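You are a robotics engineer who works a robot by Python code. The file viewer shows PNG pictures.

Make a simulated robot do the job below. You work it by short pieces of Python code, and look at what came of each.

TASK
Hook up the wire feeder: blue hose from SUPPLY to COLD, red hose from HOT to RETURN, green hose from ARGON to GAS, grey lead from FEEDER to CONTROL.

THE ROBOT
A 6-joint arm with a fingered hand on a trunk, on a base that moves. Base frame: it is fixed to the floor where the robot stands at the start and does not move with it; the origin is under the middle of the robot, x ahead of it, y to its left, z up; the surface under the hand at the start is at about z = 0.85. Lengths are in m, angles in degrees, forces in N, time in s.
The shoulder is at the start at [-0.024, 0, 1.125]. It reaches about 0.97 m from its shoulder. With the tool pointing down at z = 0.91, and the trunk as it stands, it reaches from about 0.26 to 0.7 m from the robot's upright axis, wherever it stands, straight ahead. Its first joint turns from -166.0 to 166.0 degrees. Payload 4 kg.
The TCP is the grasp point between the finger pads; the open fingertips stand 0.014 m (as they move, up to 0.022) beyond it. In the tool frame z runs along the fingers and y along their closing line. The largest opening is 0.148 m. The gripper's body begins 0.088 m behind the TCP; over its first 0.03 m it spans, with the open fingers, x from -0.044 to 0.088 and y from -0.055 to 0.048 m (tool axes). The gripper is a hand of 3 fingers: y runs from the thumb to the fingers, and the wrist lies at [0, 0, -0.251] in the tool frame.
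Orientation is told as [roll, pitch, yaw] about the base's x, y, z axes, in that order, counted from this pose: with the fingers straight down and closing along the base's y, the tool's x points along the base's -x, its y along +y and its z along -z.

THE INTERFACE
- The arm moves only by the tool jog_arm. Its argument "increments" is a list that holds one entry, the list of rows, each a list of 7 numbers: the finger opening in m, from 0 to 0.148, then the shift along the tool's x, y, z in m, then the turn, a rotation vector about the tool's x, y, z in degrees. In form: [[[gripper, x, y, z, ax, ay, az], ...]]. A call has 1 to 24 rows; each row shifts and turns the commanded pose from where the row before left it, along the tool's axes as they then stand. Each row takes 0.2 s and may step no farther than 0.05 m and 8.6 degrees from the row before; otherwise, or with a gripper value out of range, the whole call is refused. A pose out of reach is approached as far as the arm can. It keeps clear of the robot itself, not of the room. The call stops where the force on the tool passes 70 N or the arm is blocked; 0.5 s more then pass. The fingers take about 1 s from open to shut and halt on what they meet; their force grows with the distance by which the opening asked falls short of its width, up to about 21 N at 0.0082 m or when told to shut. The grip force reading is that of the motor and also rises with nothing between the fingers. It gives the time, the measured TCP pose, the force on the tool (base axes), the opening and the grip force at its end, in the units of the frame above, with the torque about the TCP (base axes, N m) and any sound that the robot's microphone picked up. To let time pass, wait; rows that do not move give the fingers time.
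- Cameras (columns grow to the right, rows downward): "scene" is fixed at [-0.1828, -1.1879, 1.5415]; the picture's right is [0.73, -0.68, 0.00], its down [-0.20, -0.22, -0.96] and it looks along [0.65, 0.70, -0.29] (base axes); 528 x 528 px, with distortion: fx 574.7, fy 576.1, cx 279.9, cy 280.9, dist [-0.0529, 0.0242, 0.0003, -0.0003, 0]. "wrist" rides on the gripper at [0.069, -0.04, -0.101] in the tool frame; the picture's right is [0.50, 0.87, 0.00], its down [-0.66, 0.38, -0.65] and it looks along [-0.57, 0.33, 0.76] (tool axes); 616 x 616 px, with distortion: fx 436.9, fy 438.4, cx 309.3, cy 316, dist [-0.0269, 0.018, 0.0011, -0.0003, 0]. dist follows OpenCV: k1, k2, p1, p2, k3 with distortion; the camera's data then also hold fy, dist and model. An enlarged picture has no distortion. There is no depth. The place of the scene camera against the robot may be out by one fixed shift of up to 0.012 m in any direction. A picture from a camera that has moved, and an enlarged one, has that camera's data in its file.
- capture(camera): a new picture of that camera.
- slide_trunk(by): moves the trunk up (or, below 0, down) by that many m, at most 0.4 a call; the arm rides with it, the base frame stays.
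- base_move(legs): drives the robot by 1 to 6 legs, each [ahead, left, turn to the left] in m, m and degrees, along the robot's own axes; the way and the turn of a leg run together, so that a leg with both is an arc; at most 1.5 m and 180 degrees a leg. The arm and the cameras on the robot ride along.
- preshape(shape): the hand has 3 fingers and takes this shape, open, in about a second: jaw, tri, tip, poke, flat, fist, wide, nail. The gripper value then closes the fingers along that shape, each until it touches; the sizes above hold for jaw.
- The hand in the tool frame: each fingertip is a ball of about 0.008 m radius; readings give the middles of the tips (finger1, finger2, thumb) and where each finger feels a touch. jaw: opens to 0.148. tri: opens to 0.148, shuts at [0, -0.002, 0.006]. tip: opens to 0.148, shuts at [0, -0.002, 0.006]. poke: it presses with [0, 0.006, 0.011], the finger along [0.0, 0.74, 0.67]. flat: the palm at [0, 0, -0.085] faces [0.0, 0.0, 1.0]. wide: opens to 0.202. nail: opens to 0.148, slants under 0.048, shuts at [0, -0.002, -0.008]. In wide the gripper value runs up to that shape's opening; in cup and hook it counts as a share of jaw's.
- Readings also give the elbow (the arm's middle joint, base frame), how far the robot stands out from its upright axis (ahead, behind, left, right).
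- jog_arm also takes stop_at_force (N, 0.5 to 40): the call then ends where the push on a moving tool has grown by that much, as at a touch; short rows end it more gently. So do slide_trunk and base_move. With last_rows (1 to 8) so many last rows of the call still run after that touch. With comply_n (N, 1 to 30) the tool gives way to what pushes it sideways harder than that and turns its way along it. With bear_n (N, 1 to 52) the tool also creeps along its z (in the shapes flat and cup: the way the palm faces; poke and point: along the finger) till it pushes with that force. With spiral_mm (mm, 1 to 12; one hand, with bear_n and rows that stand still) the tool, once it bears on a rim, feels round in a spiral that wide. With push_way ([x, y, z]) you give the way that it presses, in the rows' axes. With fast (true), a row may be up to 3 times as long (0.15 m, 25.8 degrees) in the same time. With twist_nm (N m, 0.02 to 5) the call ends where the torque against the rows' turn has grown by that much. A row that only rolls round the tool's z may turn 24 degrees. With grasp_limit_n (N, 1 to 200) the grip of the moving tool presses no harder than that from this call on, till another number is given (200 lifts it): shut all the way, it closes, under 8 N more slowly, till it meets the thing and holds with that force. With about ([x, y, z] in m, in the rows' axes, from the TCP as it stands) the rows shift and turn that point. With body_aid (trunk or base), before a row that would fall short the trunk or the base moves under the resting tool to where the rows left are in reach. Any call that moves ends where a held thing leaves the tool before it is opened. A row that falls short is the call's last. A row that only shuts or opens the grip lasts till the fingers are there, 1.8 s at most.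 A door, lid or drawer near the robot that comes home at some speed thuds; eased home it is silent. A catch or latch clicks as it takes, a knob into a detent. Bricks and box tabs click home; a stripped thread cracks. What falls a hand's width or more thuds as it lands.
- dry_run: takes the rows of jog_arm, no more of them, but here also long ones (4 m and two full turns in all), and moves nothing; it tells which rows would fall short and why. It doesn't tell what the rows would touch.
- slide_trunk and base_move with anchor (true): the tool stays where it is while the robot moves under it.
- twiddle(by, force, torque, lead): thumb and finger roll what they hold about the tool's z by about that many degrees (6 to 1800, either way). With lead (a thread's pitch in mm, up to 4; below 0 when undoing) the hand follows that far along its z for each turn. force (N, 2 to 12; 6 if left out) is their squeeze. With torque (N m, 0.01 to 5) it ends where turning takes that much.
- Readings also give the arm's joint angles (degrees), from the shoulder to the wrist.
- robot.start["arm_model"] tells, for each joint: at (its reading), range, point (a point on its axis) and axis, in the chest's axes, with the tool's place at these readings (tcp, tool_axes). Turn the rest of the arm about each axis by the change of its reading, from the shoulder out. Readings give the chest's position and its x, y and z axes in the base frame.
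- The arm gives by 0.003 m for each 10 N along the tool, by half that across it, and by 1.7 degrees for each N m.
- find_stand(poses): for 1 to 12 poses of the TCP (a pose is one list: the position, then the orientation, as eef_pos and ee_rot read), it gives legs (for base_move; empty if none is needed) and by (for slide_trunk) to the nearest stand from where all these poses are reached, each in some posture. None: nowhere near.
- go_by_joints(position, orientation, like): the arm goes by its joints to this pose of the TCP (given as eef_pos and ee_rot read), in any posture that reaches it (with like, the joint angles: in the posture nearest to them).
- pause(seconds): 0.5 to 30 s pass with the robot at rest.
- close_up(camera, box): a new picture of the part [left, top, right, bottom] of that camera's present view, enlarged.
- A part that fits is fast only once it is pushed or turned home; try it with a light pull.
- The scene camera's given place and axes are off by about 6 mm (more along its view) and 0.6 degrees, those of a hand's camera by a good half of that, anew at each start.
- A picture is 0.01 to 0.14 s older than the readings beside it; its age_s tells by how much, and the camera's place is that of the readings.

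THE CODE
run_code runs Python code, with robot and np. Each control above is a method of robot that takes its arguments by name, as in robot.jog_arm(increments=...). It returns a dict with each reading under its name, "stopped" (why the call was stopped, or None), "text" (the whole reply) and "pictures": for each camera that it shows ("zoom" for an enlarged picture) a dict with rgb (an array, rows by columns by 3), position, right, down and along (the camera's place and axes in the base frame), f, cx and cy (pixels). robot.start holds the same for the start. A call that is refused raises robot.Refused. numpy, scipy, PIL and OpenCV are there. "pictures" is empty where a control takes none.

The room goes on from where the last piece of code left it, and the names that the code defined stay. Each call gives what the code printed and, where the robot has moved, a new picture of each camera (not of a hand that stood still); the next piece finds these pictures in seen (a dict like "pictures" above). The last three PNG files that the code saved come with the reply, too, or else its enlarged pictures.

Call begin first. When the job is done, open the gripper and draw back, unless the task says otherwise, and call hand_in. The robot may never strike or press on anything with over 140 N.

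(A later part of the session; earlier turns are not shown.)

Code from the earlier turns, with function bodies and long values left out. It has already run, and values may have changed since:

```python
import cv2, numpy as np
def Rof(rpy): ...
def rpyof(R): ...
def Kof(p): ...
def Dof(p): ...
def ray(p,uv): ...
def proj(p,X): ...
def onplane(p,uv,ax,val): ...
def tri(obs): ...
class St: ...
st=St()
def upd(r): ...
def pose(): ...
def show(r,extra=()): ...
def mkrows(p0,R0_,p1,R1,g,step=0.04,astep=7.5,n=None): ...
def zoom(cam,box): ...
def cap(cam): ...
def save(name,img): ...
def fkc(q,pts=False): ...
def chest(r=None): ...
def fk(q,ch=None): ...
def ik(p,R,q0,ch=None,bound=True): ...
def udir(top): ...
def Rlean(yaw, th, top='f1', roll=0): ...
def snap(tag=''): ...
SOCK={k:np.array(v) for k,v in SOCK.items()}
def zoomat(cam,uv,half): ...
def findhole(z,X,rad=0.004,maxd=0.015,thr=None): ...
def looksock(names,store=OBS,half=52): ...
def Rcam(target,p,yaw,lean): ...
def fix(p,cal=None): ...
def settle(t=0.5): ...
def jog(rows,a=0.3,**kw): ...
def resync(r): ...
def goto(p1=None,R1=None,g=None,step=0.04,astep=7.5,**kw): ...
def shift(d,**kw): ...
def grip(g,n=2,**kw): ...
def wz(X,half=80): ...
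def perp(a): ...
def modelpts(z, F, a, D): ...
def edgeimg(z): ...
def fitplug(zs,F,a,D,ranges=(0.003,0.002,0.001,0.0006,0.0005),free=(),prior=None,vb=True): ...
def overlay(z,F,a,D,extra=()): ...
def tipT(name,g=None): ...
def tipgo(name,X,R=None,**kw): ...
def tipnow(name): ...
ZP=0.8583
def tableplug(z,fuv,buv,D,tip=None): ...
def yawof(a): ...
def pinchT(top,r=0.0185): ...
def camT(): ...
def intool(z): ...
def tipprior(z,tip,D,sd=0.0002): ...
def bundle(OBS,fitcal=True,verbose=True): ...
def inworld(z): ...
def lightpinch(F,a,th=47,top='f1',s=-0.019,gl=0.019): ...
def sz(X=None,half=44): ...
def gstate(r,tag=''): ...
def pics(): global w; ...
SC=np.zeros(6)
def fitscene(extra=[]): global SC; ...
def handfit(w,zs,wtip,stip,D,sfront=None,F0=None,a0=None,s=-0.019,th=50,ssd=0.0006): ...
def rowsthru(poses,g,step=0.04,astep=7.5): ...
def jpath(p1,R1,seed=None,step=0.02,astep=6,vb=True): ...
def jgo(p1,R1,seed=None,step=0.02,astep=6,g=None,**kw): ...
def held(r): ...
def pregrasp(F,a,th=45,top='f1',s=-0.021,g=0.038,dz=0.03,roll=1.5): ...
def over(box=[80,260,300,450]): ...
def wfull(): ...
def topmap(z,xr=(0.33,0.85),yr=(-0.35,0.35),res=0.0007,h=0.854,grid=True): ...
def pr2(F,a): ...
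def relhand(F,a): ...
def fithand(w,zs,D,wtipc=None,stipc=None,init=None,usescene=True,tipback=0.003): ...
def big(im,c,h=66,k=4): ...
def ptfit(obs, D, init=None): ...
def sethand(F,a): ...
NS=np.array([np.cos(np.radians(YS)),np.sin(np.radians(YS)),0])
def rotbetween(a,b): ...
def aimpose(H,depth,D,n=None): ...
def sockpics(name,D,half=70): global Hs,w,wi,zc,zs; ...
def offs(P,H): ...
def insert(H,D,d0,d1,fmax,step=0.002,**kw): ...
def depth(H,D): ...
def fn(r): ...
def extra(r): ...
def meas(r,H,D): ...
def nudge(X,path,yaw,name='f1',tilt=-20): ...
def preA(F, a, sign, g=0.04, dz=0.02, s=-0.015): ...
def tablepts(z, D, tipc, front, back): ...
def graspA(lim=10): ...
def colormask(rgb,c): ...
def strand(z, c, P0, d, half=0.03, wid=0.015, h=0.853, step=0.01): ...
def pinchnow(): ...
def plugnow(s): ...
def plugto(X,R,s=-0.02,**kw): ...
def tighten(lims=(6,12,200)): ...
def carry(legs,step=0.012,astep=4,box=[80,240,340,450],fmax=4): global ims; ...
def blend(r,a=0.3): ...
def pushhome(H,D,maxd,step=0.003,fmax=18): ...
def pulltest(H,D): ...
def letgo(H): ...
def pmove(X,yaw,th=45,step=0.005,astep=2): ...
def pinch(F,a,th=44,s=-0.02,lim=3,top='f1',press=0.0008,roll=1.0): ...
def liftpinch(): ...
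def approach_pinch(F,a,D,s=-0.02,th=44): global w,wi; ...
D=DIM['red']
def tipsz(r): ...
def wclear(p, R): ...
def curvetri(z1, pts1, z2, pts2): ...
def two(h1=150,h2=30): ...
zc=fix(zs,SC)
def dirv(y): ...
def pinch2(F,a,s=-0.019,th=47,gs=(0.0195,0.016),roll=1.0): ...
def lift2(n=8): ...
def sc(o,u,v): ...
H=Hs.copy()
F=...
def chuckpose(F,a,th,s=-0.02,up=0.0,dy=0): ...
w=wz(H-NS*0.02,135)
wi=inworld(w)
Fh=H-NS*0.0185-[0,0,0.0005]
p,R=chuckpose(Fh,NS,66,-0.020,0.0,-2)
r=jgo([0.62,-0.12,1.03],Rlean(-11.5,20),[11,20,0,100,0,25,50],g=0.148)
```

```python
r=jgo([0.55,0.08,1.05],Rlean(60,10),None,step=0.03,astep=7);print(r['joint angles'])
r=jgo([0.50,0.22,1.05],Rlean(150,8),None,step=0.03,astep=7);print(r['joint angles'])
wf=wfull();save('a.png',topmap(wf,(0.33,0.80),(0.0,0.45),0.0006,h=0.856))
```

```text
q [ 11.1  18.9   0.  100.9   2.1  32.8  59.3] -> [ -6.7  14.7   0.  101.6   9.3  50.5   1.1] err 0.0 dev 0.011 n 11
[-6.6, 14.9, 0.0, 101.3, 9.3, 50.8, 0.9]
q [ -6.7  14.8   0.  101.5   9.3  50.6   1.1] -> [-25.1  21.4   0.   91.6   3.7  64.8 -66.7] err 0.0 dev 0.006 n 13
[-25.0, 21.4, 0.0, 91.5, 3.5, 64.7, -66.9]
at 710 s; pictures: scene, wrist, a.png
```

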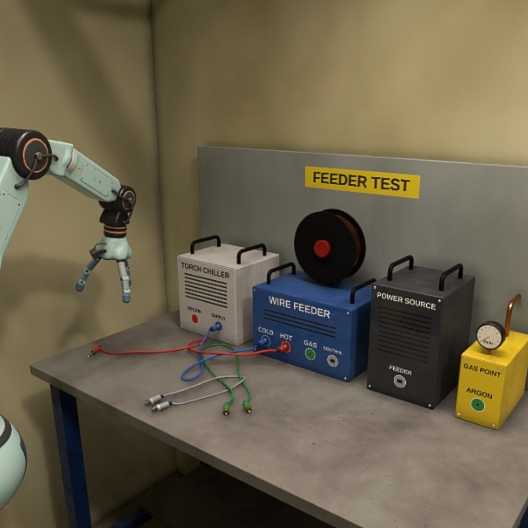

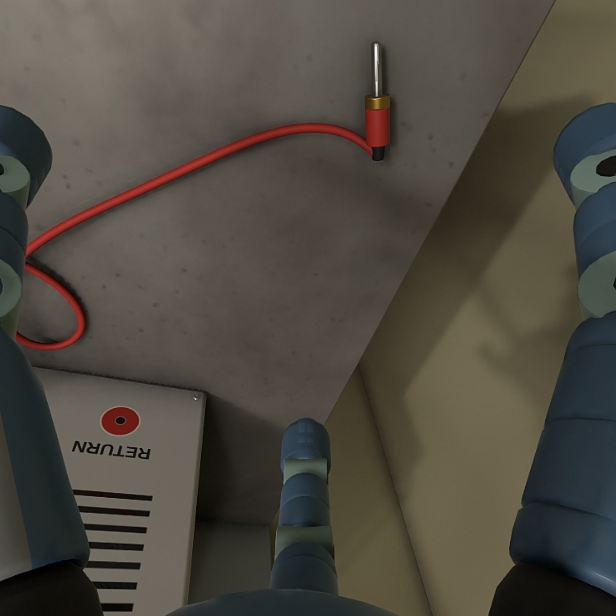

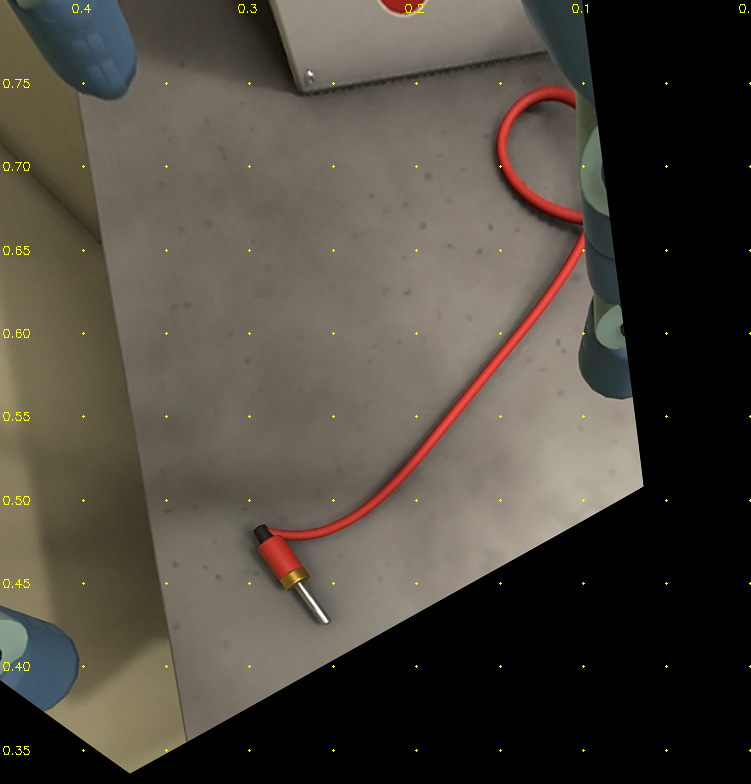

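```python
F,a=tablepts(wf,D,(376,48),(377,101),(378,144))
def swing(F,a,y1,s=0.003,g=0.03,th=47,piv=0.04,first=True):
    y0=yawof(a);T0=F-a*piv
    y1=y0+((y1-y0+180)%360-180)
    R=Rlean(y0,th,'f1',1.0);P=F+a*s;P[2]=ZP;p=P-R@pinchT('f1')
    assert wclear(p,R)>0.07
    if first:r=jgo(p+[0,0,0.05],R,None,step=0.03,astep=7,g=0.04)
    r=goto(p+[0,0,0.02],R,g=g)
    r=goto(p+[0,0,0.0045],R,step=0.003,stop_at_force=2.5);gstate(r);print(tipsz(r))
    ps=[]
    for y in np.linspace(y0,y1,int(abs(y1-y0)/3.5)+2)[1:]:
        R=Rlean(y,th,'f1',1.0);P=T0+dirv(y)*(piv+s);P[2]=ZP;ps.append((P-R@pinchT('f1')+[0,0,0.0045],R))
        assert wclear(*ps[-1])>0.07
    r=jog(rowsthru(ps,g,step=0.005,astep=4));gstate(r);print(r['joint angles'])
    r=shift([0,0,0.012],step=0.004,g=0.04)
    r=shift(-dirv(y1)*0.02,step=0.01);r=settle()
    return r
r=swing(F,a,174)
w=wz(st.cp+st.cR@np.array([0,0,0.02]),150);wi=inworld(w)
save('a.png',w['rgb'])
```

```text
F [0.4511 0.2713 0.8583] yaw -144.1 len 0.0569 0.0272
q [-25.1  21.4   0.   91.6   3.7  64.7 -66.8] -> [ -35.4   60.3    0.    55.3   -4.4  105.3 -117.7] err 0.0 dev 0.011 n 11
 t714.9 gap 0.0287 F 0.0 tips(u,l,z) [[23.0, -0.9, 6.4], [-11.9, 20.7, 6.4], [-11.4, -20.2, 6.7]] touch [None, None, None] ft [0.4, 0.4, -0.1] 
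[0.8849 0.8589 0.8599]
 t717.6 gap 0.0289 F 0.2 tips(u,l,z) [[23.0, -0.9, 6.4], [-11.8, 20.7, 6.0], [-11.4, -20.2, 6.7]] touch [None, None, None] ft [0.7, 0.1, 1.2] 
[-26.8, 60.0, 0.0, 63.4, 20.0, 91.5, -92.6]
at 720 s; pictures: scene, wrist, a.png
```

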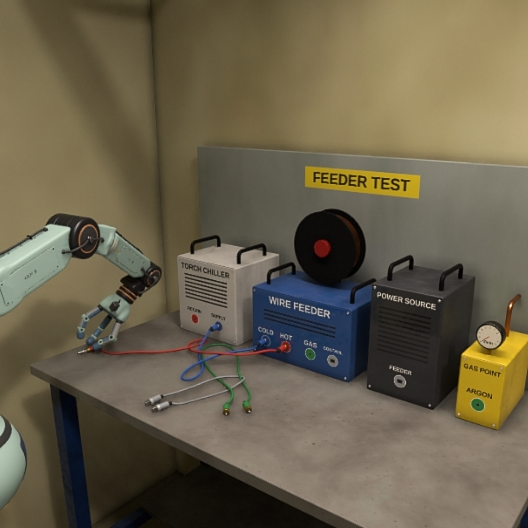

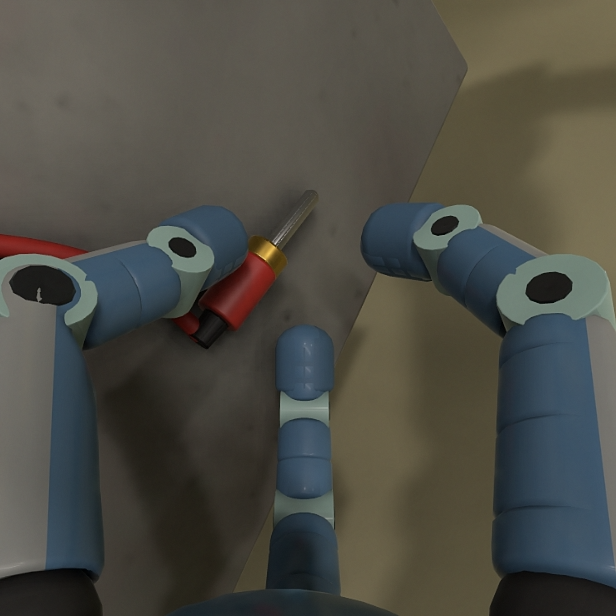

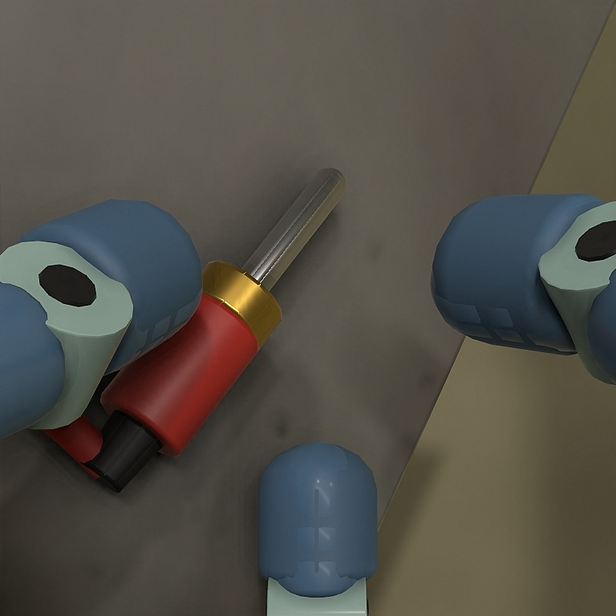

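```python
F,a=tablepts(wi,D,(331,182),(250,285),(140,425))
r=pregrasp(F,a,47,'f1',-0.021,g=0.04,dz=0.017,roll=1.0)
r=pinch2(F,a,-0.021)
r=lift2()
if held(r):
    if r['gripper_force']<2.5:r=grip(0.0125,2,grasp_limit_n=3.5)
    r=settle();gstate(r)
save('a.png',np.hstack([wz(st.cp+st.cR@np.array([0,0,0.02]),120)['rgb'][44:572,44:572],sz(None,36)['rgb']]))
```

```text
F [0.4446 0.2934 0.8583] yaw 177.5 len 0.0565 0.031
STOPPED stopped in row 7: the force on the tool changed by as much as was asked; the commanded pose now lies on the row's line, as far along as the tool got
touch at [ 0.  -0.5  1.2]
 t724.9 gap 0.0259 F 0.2 tips(u,l,z) [[21.0, -0.7, 6.2], [-10.2, 18.1, 6.5], [-10.4, -17.3, 4.7]] touch [None, [-5.9, 0.2, 6.2], [-4.7, 0.5, 9.8]] ft [-0.3, 0.4, 5.3] 
0.0195 t726.7 gap 0.0175 F 0.7 tips(u,l,z) [[12.8, 0.6, 4.8], [-6.5, 15.1, 5.5], [-8.5, -13.9, 4.9]] touch [None, [-1.2, -7.1, 0.6], [-2.3, 3.9, 5.2]] ft [-0.2, 0.5, 0.7] 
0.016 t728.0 gap 0.0186 F 2.7 tips(u,l,z) [[12.0, -0.4, 4.2], [-6.6, 14.7, 4.6], [-8.5, -13.9, 4.9]] touch [None, [-1.2, -7.1, 2.3], [-2.1, 4.8, 3.0]] ft [0.2, -0.1, 0.8] 
[0.8751 0.861  0.8599]
 t732.8 gap 0.0178 F 2.6 tips(u,l,z) [[12.0, -0.4, 4.2], [-5.3, 14.7, 4.6], [-8.5, -13.9, 4.9]] touch [None, [-1.7, -6.8, 1.7], [0.9, 7.3, 1.7]] ft [0.1, 0.4, 0.3] 
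[0.886  0.8727 0.8707]
 t733.3 gap 0.0178 F 3.1 tips(u,l,z) [[12.0, -0.4, 4.2], [-5.3, 14.7, 4.6], [-8.5, -13.9, 4.9]] touch [None, [-1.1, -6.1, 1.5], [0.7, 6.6, 0.3]] ft [-0.2, 0.4, -0.7]
at 733 s; pictures: scene, wrist, a.png
```

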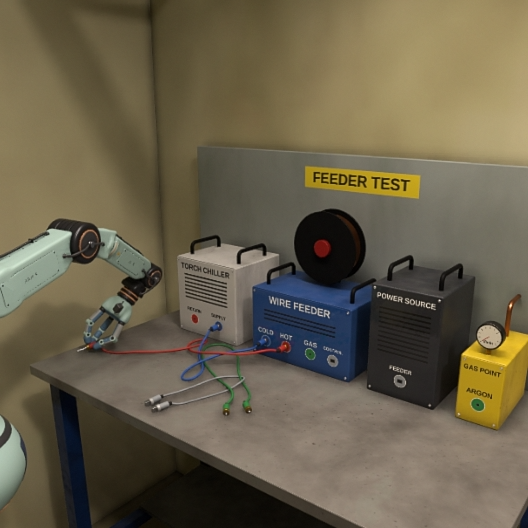

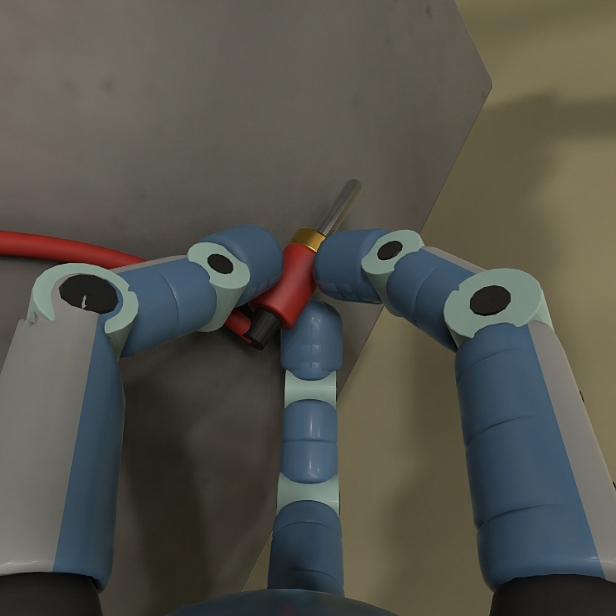

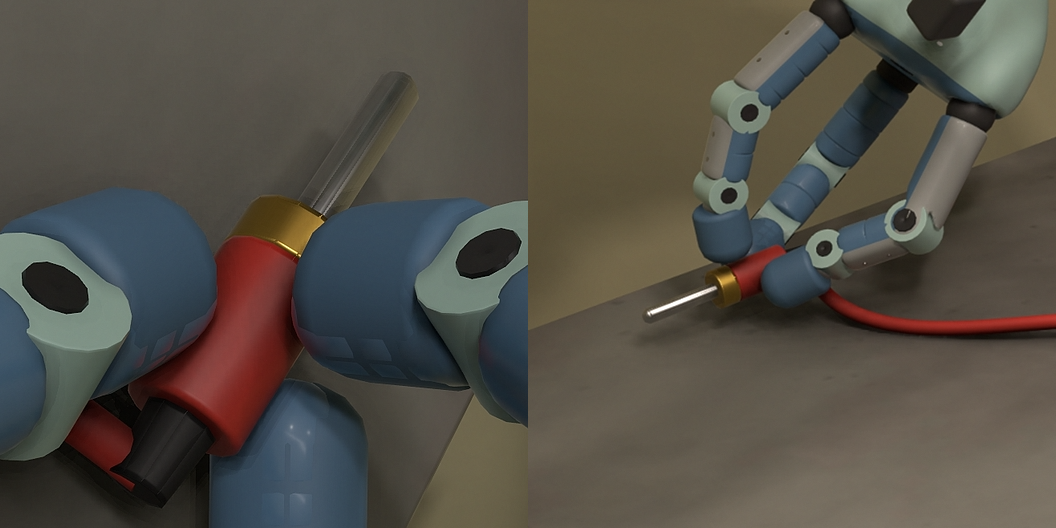

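```python
def pj(X,yaw,th,seed=None,step=0.006,astep=2.5):
    R=Rlean(yaw,th,'f1',0);p=np.array(X)-R@pinchnow();assert wclear(p,R)>0.07
    r=jgo(p,R,seed,step=step,astep=astep);gstate(r)
    if held(r) and r['gripper_force']<1.8 and st.g>0.015:r=grip(0.0125,2,grasp_limit_n=3.5);gstate(r)
    return r
ims=[]
for X,yaw,th,seed in [([0.49,0.27,0.882],135,42,None),([0.53,0.24,0.888],85,33,None),([0.58,0.21,0.896],45,25,None),([0.62,0.195,0.90],20.5,22,[-20,30,0,100,0,20,60]),([0.66,0.19,0.895],19,48,[-19,40,0,105,0,-20,60])]:
    r=pj(X,yaw,th,seed);ims.append(over([60,270,260,420])[::2,::2])
    if not held(r):break
save('c.png',np.hstack(ims));print(r['joint angles'])
```

```text
q [-26.2  63.4   0.   54.5  17.5  97.6 -94.2] -> [-16.2  47.4   0.   83.9  36.7  68.9 -80.7] err 0.0 dev 0.006 n 18
 t737.2 gap 0.0172 F 2.8 tips(u,l,z) [[11.2, 0.6, 3.7], [-6.5, 15.3, 6.1], [-8.5, -13.9, 4.9]] touch [None, [0.6, -6.4, 0.2], [0.2, 5.8, 1.3]] ft [0.2, -0.4, 0.2] 
q [-16.2  47.5   0.   84.   36.8  68.8 -80.7] -> [-14.2  33.8   0.  107.6  59.2  34.6 -62.1] err 0.0 dev 0.017 n 21
 t741.7 gap 0.0175 F 2.7 tips(u,l,z) [[11.2, 0.6, 3.7], [-6.3, 13.9, 5.5], [-8.5, -13.9, 4.9]] touch [None, [-1.1, -5.8, 0.5], [-0.2, 6.5, 0.9]] ft [0.7, 0.4, -1.3] 
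q [-14.2  33.8   0.  107.5  58.9  34.7 -61.9] -> [-18.1  31.    0.  107.9  38.1  14.6  -2.9] err 0.0 dev 0.010 n 19
 t746.1 gap 0.0175 F 2.9 tips(u,l,z) [[11.2, 0.6, 3.7], [-6.3, 13.9, 5.5], [-8.5, -13.9, 4.9]] touch [None, [-1.3, -6.5, 0.7], [0.5, 6.1, 0.6]] ft [0.2, 0.2, 0.6] 
q [-18.1  31.    0.  107.9  38.3  14.5  -3.2] -> [-19.9  33.7   0.  100.1  -7.1  17.2  65.1] err 0.0 dev 0.006 n 22
 t750.8 gap 0.0174 F 2.4 tips(u,l,z) [[11.2, 0.6, 3.7], [-6.7, 15.3, 6.1], [-8.5, -13.9, 4.9]] touch [None, [-1.4, -7.3, -0.1], [-0.5, 7.1, 1.4]] ft [0.2, 0.7, -0.5] 
q [-19.8  33.7   0.  100.1  -6.6  17.2  64.5] -> [-17.8  36.1   0.  112.5   1.3 -23.9  56.2] err 0.0 dev 0.011 n 13
 t753.9 gap 0.0169 F 2.7 tips(u,l,z) [[11.2, 0.6, 3.7], [-5.6, 14.3, 5.9], [-8.5, -13.9, 4.9]] touch [None, [-0.7, -5.4, -0.2], [-0.5, 6.7, 1.1]] ft [0.2, 0.3, 0.4] 
[-17.6, 36.1, 0.0, 112.3, 0.7, -23.7, 56.6]
at 754 s; pictures: scene, wrist, c.png
```

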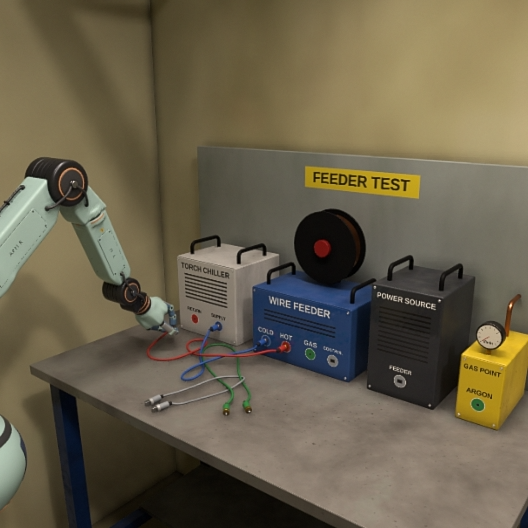

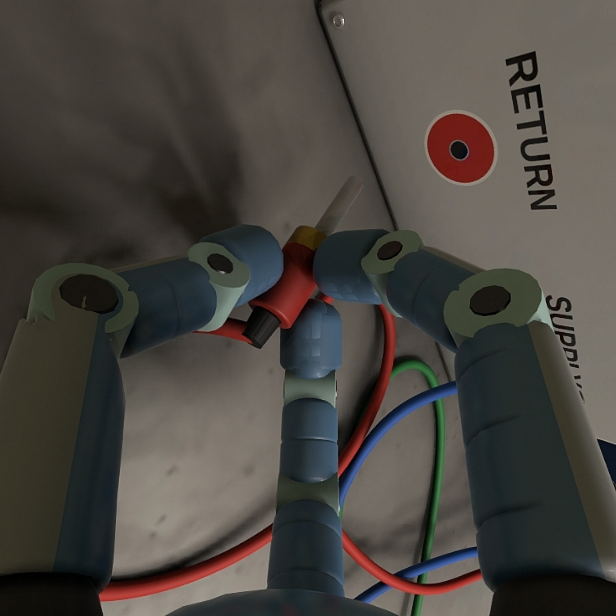

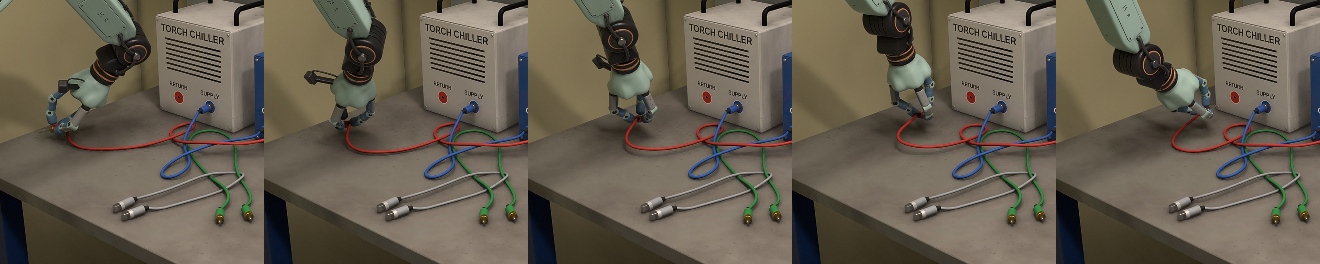

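```python
H=SOCK['RETURN'].copy()
p,R=aimpose(H,-0.02,D);print(p,ik(p,R,np.array(r['joint angles'])))
r=goto(p+[0,0,0.002],R,step=0.004,astep=1.5);r=settle();gstate(r)
sockpics('RETURN',D,135)
```

```text
[0.6914 0.1944 0.9113] (array([-20.3,  37.9,   0. , 105.2,  28.3, -19.2,  38. ]), 0.0)
 t756.7 gap 0.0151 F 0.8 tips(u,l,z) [[14.6, -0.1, 5.5], [-8.0, 15.0, 5.6], [-7.8, -14.2, 5.8]] touch [None, [0.2, -6.8, 1.5], [-1.0, 6.2, 0.7]] ft [1.1, -0.1, -0.1] 
hole [0.7595 0.2063 0.9008] [0.0002 0.0002] vs [0.7595 0.2062 0.9012]
pred wrist tipc [360.7466 237.7087] scene [266.1192 246.1758]
crop origin 152 168 scale 3
at 757 s; pictures: scene, wrist, a.png, b.png
```

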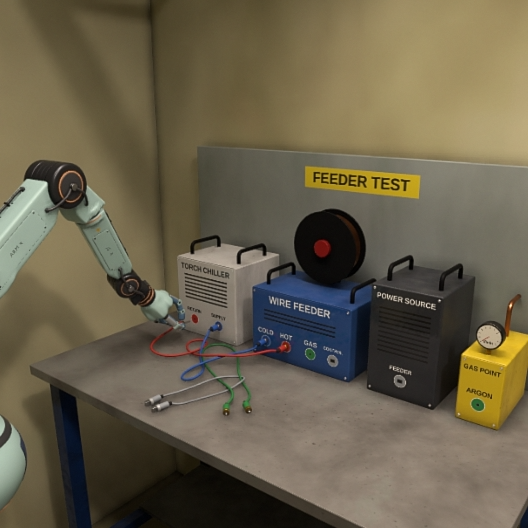

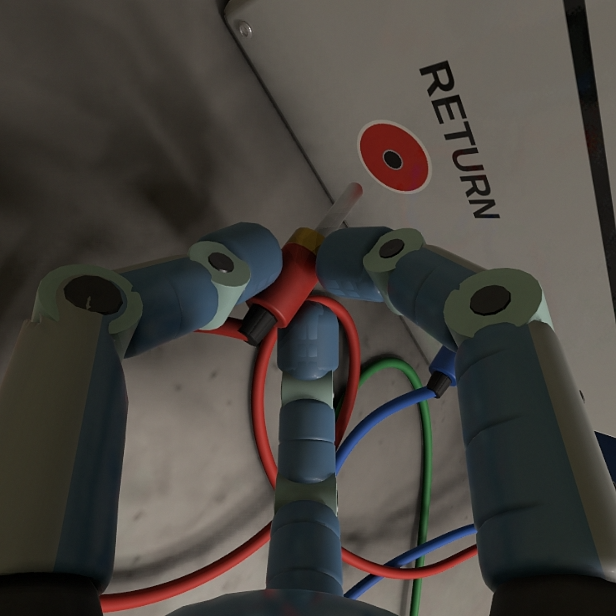

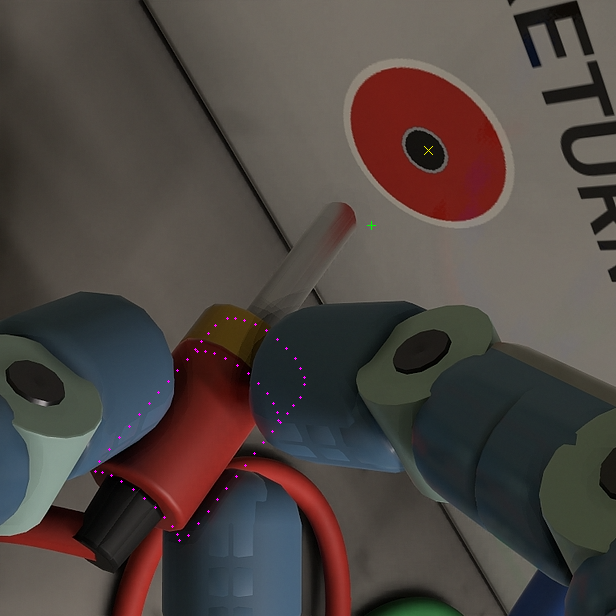

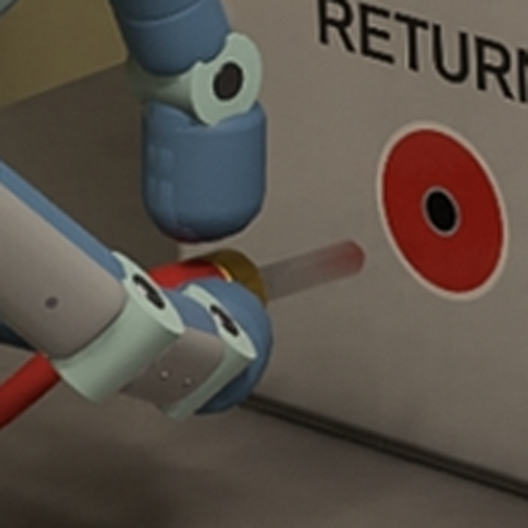

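```python
F,a=ptfit([(wi,0.027,(337,220),0.0003),(wi,-0.03,(137,498),0.0006),(wi,-0.04,(97,555),0.0006),(zc,0.027,sc((152,168),343,260),0.0004),(zc,0.0,sc((152,168),247,286),0.0008)],D)
sethand(F,a);H=Hs.copy();print(offs(F+a*0.03,H))
r=grip(0.012,2,grasp_limit_n=4);r=settle();gstate(r)
p,R=aimpose(H,-0.008,D);r=goto(p,R,step=0.003,astep=1.5);r=settle();gstate(r)
sockpics('RETURN',D,135)
```

```text
F [0.7124 0.1991 0.8998] tip [0.7416 0.2056 0.8976] yaw 12.6 pitch -4.1 [ 0.2 -0.   0.7 -0.2  0.5 -0.1  0.6 -0.4 -2.8  2. ]
centroid s -17.5, axis offset lat 0.2 up -8.2 mm, lean 51.1 side -2.4
[-17.7065   2.4915  -3.1489]
 t757.8 gap 0.0156 F 3.3 tips(u,l,z) [[10.6, -0.3, 4.3], [-5.4, 15.0, 6.8], [-7.8, -14.2, 5.8]] touch [None, [-1.5, -6.8, -0.7], [1.1, 6.3, 1.1]] ft [0.5, 0.1, -0.7] 
 t759.4 gap 0.0156 F 3.5 tips(u,l,z) [[10.6, -0.3, 4.3], [-5.3, 13.4, 5.4], [-7.8, -14.2, 5.8]] touch [None, [-1.6, -5.5, 0.8], [-0.8, 6.2, 1.1]] ft [0.5, -0.1, 0.0] 
hole [0.7595 0.2071 0.9003] [0.0006 0.0006] vs [0.7595 0.2062 0.9012]
pred wrist tipc [357.8904 235.8492] scene [271.4663 244.8278]
crop origin 158 166 scale 3
at 759 s; pictures: scene, wrist, a.png, b.png
```

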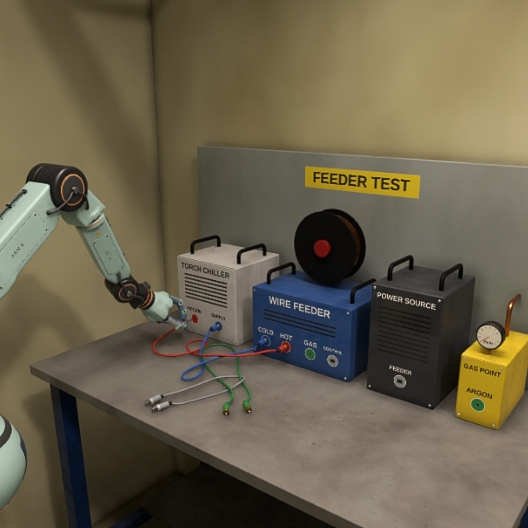

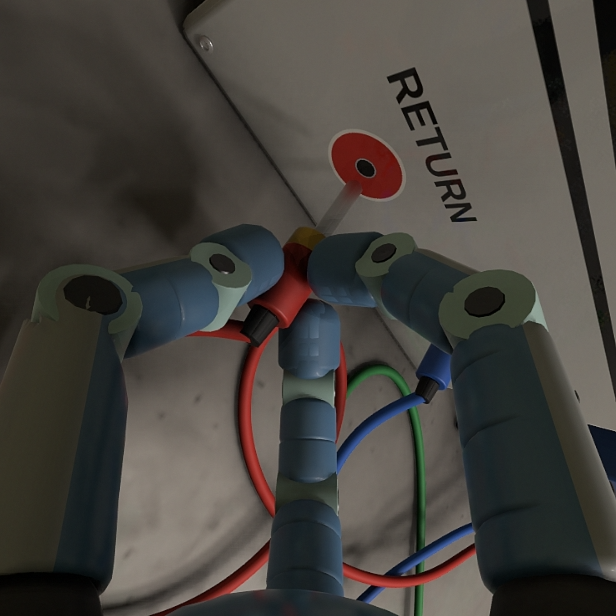

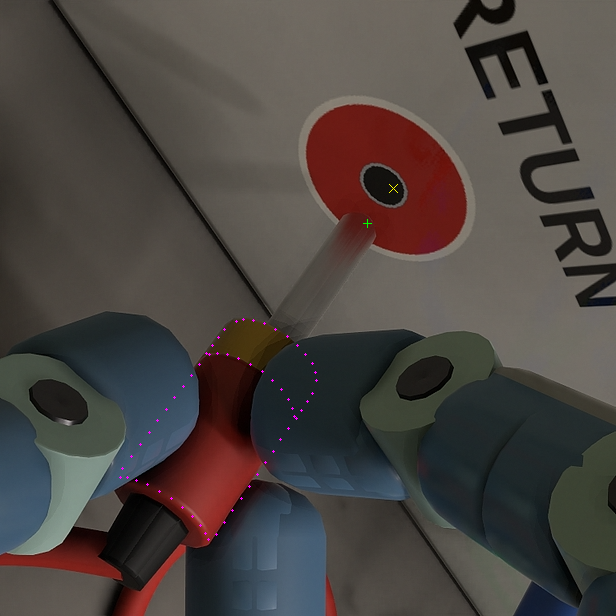

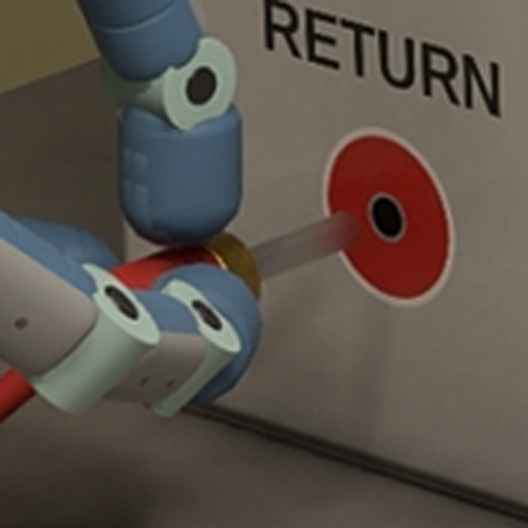

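```python
F,a=ptfit([(wi,0.027,(356,232),0.0003),(wi,-0.03,(162,515),0.0006),(wi,-0.04,(121,573),0.0006),(zc,0.027,sc((158,166),340,232),0.0004),(zc,0.0,sc((158,166),241,267),0.0008)],D)
H=Hs.copy();sethand(F,a);print(offs(F+a*0.03,H))
r=insert(H,D,-0.004,0.010,2.5,step=0.0015)
if not r['stopped']:
    for i in range(3):
        r=shift(NS*0.003,step=0.0015,stop_at_force=3,a=0);print(depth(H,D).round(1),meas(r,H,D),fn(r),extra(r))
        if r['stopped']:break
gstate(r)
w=wz(H-NS*0.02,135);wi=inworld(w)
save('a.png',np.hstack([overlay(wi,st.cp+st.cR@st.Ft,st.cR@st.at,D)[44:572,44:572],sz(H,30)['rgb']]))
```

```text
F [0.722  0.1995 0.9013] tip [0.7515 0.2053 0.9012] yaw 11.1 pitch -0.1 [ 1.3 -0.3  0.6 -0.3  0.8 -0.3 -0.4  0.8 -3.   2.6]
centroid s -17.7, axis offset lat 0.3 up -7.7 mm, lean 51.2 side -3.3
[-8.2475 -0.2908  0.8864]
 t762.5 gap 0.0162 F 2.9 tips(u,l,z) [[10.6, -0.3, 4.3], [-4.9, 14.6, 6.2], [-8.0, -13.1, 4.9]] touch [None, [-1.5, -5.6, 0.5], [0.1, 5.5, 0.6]] ft [-0.3, -0.8, -0.7] 
tip depth/lat/up [10. -0.  0.] force n,l,z [-0.4 -0.7 -0.7] None
[13. -0.  0.] [10.9 -0.5 -0.5] [-3.5  0.5  0.2] []
[16. -0.  0.] [14.6 -0.1 -0.3] [-4.9  1.   0. ] []
[19. -0.  0.] [18.9  0.8  1.2] [-2.4  0.1  0.9] []
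 t764.8 gap 0.0147 F 4.6 tips(u,l,z) [[8.6, -0.5, 4.4], [-4.8, 12.9, 4.3], [-6.6, -11.8, 5.5]] touch [None, [-3.5, -5.4, 2.3], [-2.5, 5.5, 1.8]] ft [-2.4, -0.3, 0.9]
at 765 s; pictures: scene, wrist, a.png
```

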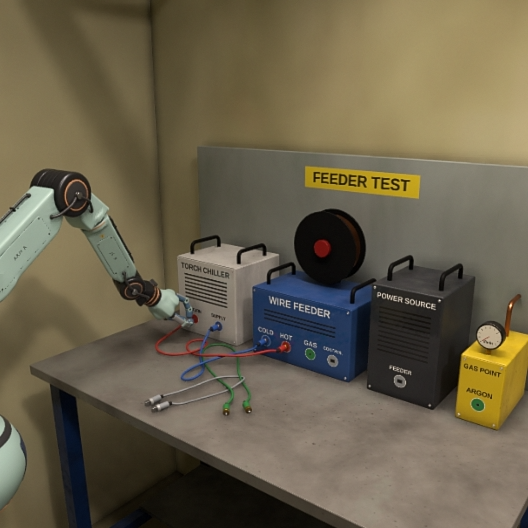

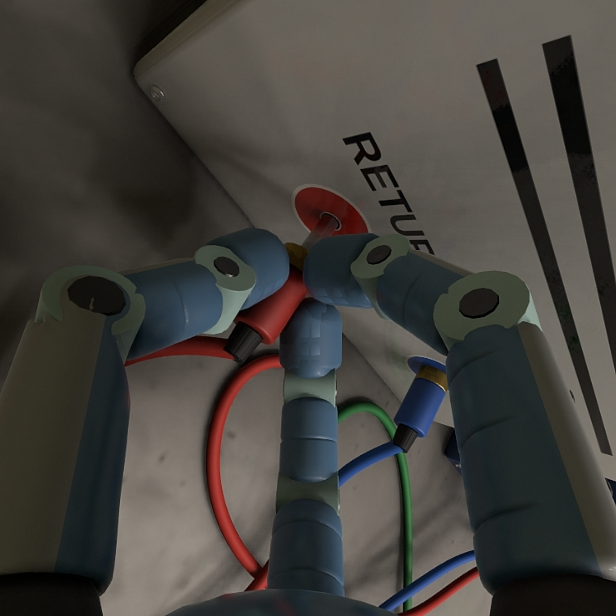

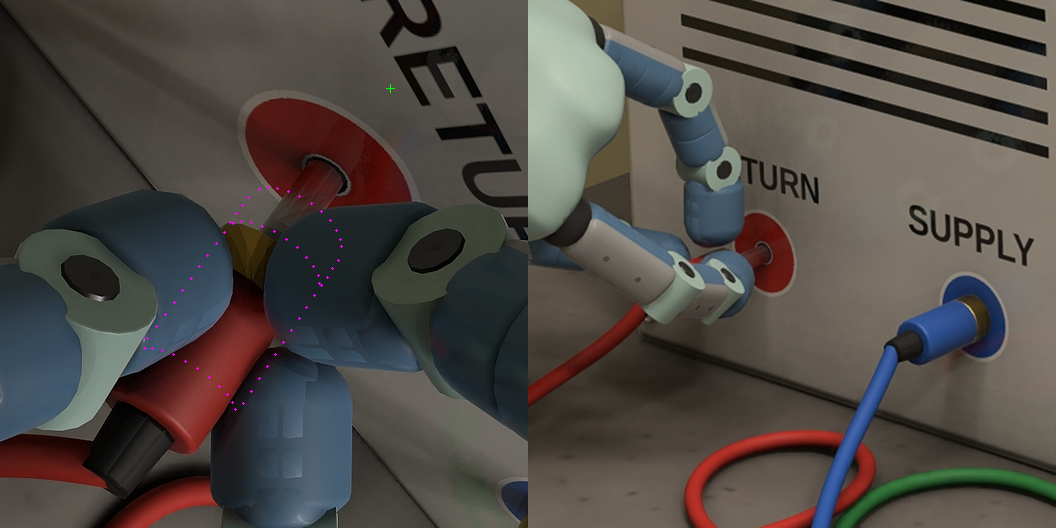

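```python
r=grip(0.024,2,grasp_limit_n=200);gstate(r)
Fh=H-NS*0.020
p,R=chuckpose(Fh,NS,55,-0.018,0.002,0)
r=goto(p,R,step=0.003,astep=1.5);gstate(r)
w=wz(H-NS*0.02,135);wi=inworld(w)
save('a.png',np.hstack([overlay(wi,Fh,NS,D)[44:572,44:572],sz(H,30)['rgb']]))
```

```text
t766.0 gap 0.0252 F 0.0 tips(u,l,z) [[18.9, -0.2, 5.0], [-10.5, 17.4, 5.8], [-9.1, -16.5, 5.4]] touch [None, None, None] ft [0.2, -0.2, 0.5] 
 t767.2 gap 0.0231 F 0.1 tips(u,l,z) [[19.6, 0.1, 5.9], [-10.5, 17.4, 5.8], [-10.0, -17.7, 5.2]] touch [None, None, None] ft [0.4, -0.1, -0.5]
at 767 s; pictures: scene, wrist, a.png
```

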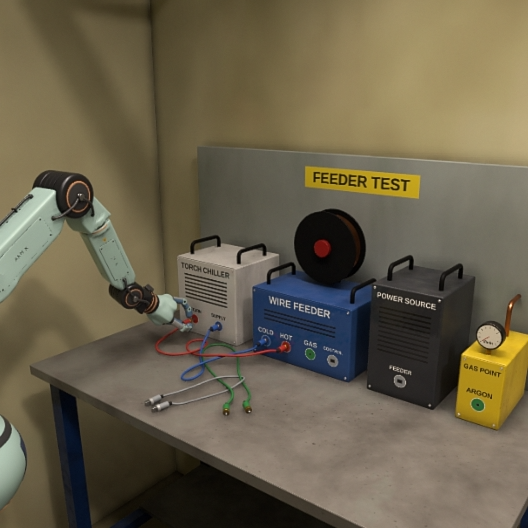

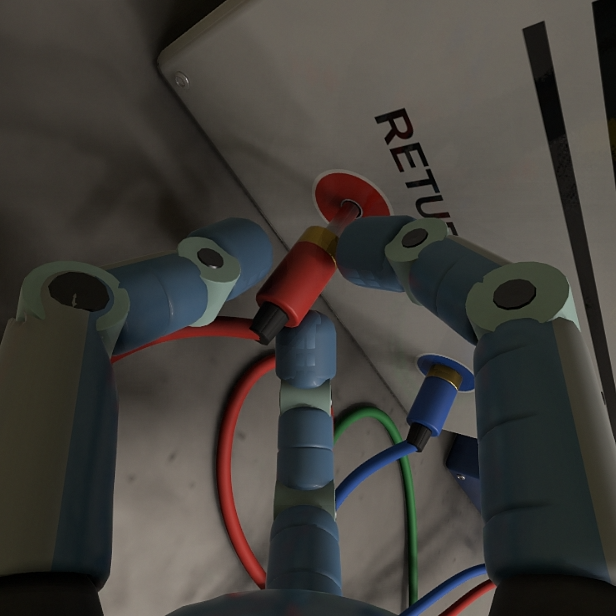

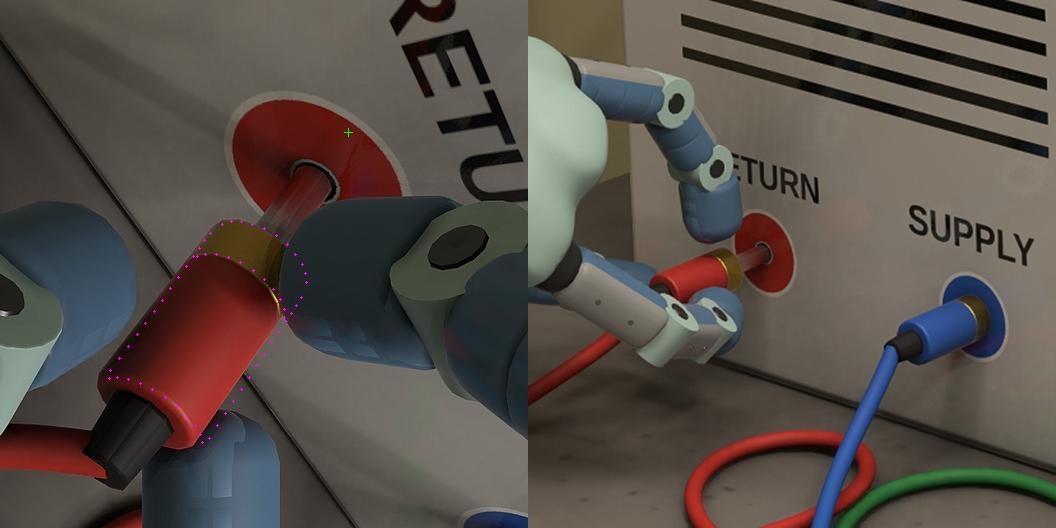

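```python
Fh=H-NS*0.020-[0,0,0.001]
p,R=chuckpose(Fh,NS,66,-0.020,0.0,0)
r=goto(p,R,step=0.003,astep=2);gstate(r)
r=grip(0.0,1,grasp_limit_n=4);r=settle();gstate(r)
r=grip(0.0,2,grasp_limit_n=200);r=settle();gstate(r)
sethand(Fh,NS)
ok=pushhome(H,D,0.042)
save('a.png',np.hstack([wz(H,135)['rgb'][44:572,44:572],sz(H,30)['rgb']]))
```

```text
t768.8 gap 0.0231 F 0.1 tips(u,l,z) [[19.6, 0.1, 5.9], [-10.5, 17.4, 5.8], [-10.0, -17.7, 5.2]] touch [None, None, None] ft [0.0, 0.4, 0.0] 
 t770.2 gap 0.011 F 3.1 tips(u,l,z) [[15.1, 0.0, 6.2], [-8.8, 13.7, 6.3], [-6.4, -10.9, 6.4]] touch [[-4.9, 1.3, 3.1], [4.6, -4.4, -0.9], [1.5, 5.5, -0.7]] ft [0.2, 0.7, 0.9] 
 t771.2 gap 0.011 F 17.8 tips(u,l,z) [[13.7, 0.1, 6.6], [-6.7, 12.9, 5.8], [-6.1, -10.6, 5.6]] touch [[-3.3, 1.7, 1.9], [2.6, -4.3, -1.2], [2.5, 4.8, 0.2]] ft [-0.1, 0.5, 1.2] 
centroid s -19.8, axis offset lat -0.5 up -0.3 mm, lean 66.0 side -0.0
[13.  0. -1.] [10.9 -1.4  0.2] [-2.7  1.5  4. ] 21.2 []
[16.  0. -1.] [13.4  0.9 -0.5] [-4.7  1.8  2.9] 21.1 []
[19.  0. -1.] [15.4 -0.1 -1. ] [-4.3  1.8  4.6] 20.8 []
[22.  0. -1.] [18.9  0.6  1.3] [-8.7  0.7  3.4] 21.0 []
[25.  0. -1.] [18.9  0.9  1.1] [-12.4   1.9   2.9] 21.4 []
[28.  0. -1.] [22.7  1.6  0.2] [-11.2   2.5   4.9] 20.9 []
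[31.  0. -1.] [25.5  0.4 -0.9] [-11.5   2.3   3.4] 20.8 []
[34.  0. -1.] [29.4 -0.1 -0.7] [-11.1   2.4   5.3] 21.2 ['heard: snap']
 t777.5 gap 0.0118 F 21.2 tips(u,l,z) [[14.3, -0.2, 5.0], [-6.0, 12.0, 4.7], [-5.7, -10.5, 6.4]] touch [[-3.7, 0.5, 6.6], [1.1, -4.2, -0.4], [2.2, 5.1, -1.9]] ft [-11.3, 0.4, 5.3]
at 778 s; pictures: scene, wrist, a.png
```

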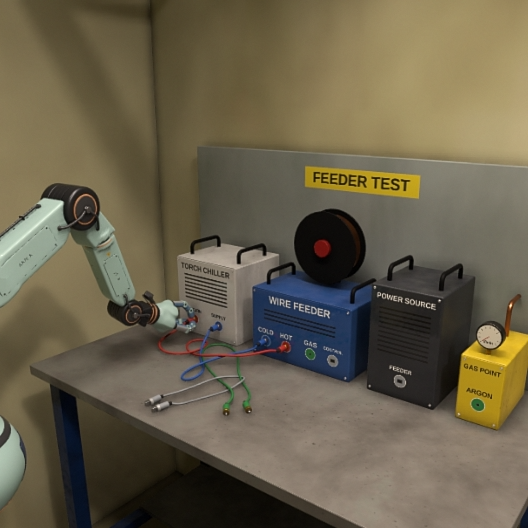

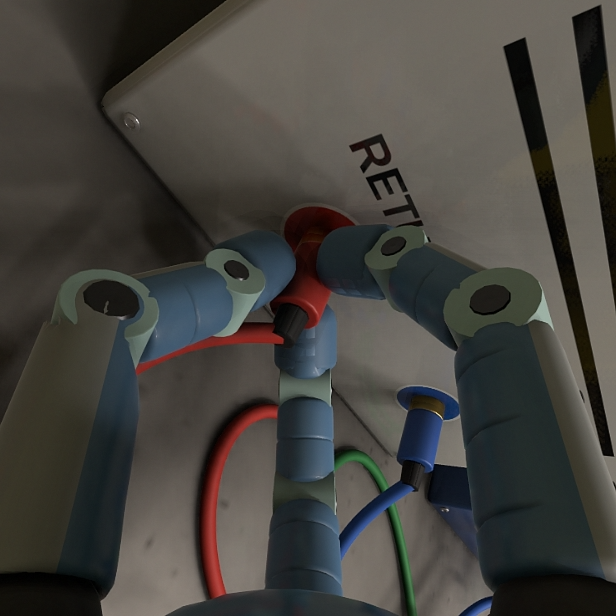

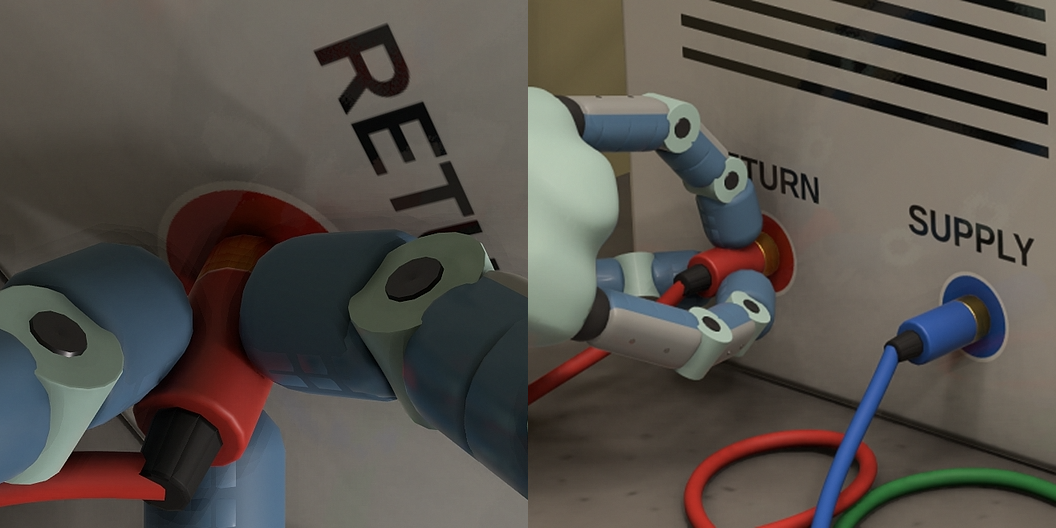

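```python
r=shift(NS*0.002,step=0.001,a=0);print(meas(r,H,D),fn(r),extra(r))
pulltest(H,D)
r=letgo(H)
r=goto([0.66,0.185,0.99],Rlean(18.5,58),step=0.02,astep=5);print(r['joint angles'])
r=jgo([0.58,0.15,1.04],Rlean(17.5,18),[-17,20,0,100,0,25,50],g=0.148);print(r['joint angles'])
r=jgo([0.60,-0.10,1.10],Rlean(-10,22),None,step=0.04);print(r['joint angles'])
save('c.png',zoom('scene',[120,270,380,450])['rgb'])
wf=wfull();save('a.png',topmap(wf,(0.38,0.88),(-0.45,0.25),0.0007,h=0.855))
```

```text
[31.3  1.   1.2] [-12.3   0.3   3.4] []
[34.  0. -1.] [31.2  1.   1.1] [-9.1  2.   3.6] []
[32.  0. -1.] [31.   1.   0.9] [-5.8  1.8  4.1] []
[30.  0. -1.] [29.2  0.1 -0.9] [-1.5  1.3  3.6] []
[28.  0. -1.] [29.1 -0.  -0.8] [2.  2.7 1.1] []
[26.  0. -1.] [28.9  0.1 -0.9] [5.3 1.7 1.5] []
 t783.5 gap 0.0374 F 0.1 tips(u,l,z) [[26.9, 0.3, 4.3], [-11.9, 21.8, 4.8], [-13.0, -22.4, 6.3]] touch [None, None, None] ft [-0.1, 0.7, -0.4] 
crop origin 155 168 scale 3
 t788.0 gap 0.0374 F 0.1 tips(u,l,z) [[26.9, 0.3, 4.3], [-11.9, 21.8, 4.8], [-13.0, -22.4, 6.3]] touch [None, None, None] ft [1.1, 0.4, -0.1] 
[-17.1, 27.0, 0.0, 118.6, -0.4, -30.5, 57.3]
q [-17.2  26.8   0.  118.8  -0.1 -30.8  57.3] -> [-17.4  15.6   0.  103.8  -3.6  35.3  62. ] err 0.0 dev 0.024 n 9
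[-17.3, 15.6, 0.0, 103.7, -3.5, 35.5, 61.8]
q [-17.4  15.6   0.  103.8  -3.5  35.4  61.9] -> [  9.7  10.    0.  102.1   1.7  38.4  59.5] err 0.0 dev 0.015 n 7
[10.1, 10.2, 0.0, 102.1, 2.5, 38.4, 58.4]
at 794 s; pictures: scene, wrist, b.png, c.png, a.png
```

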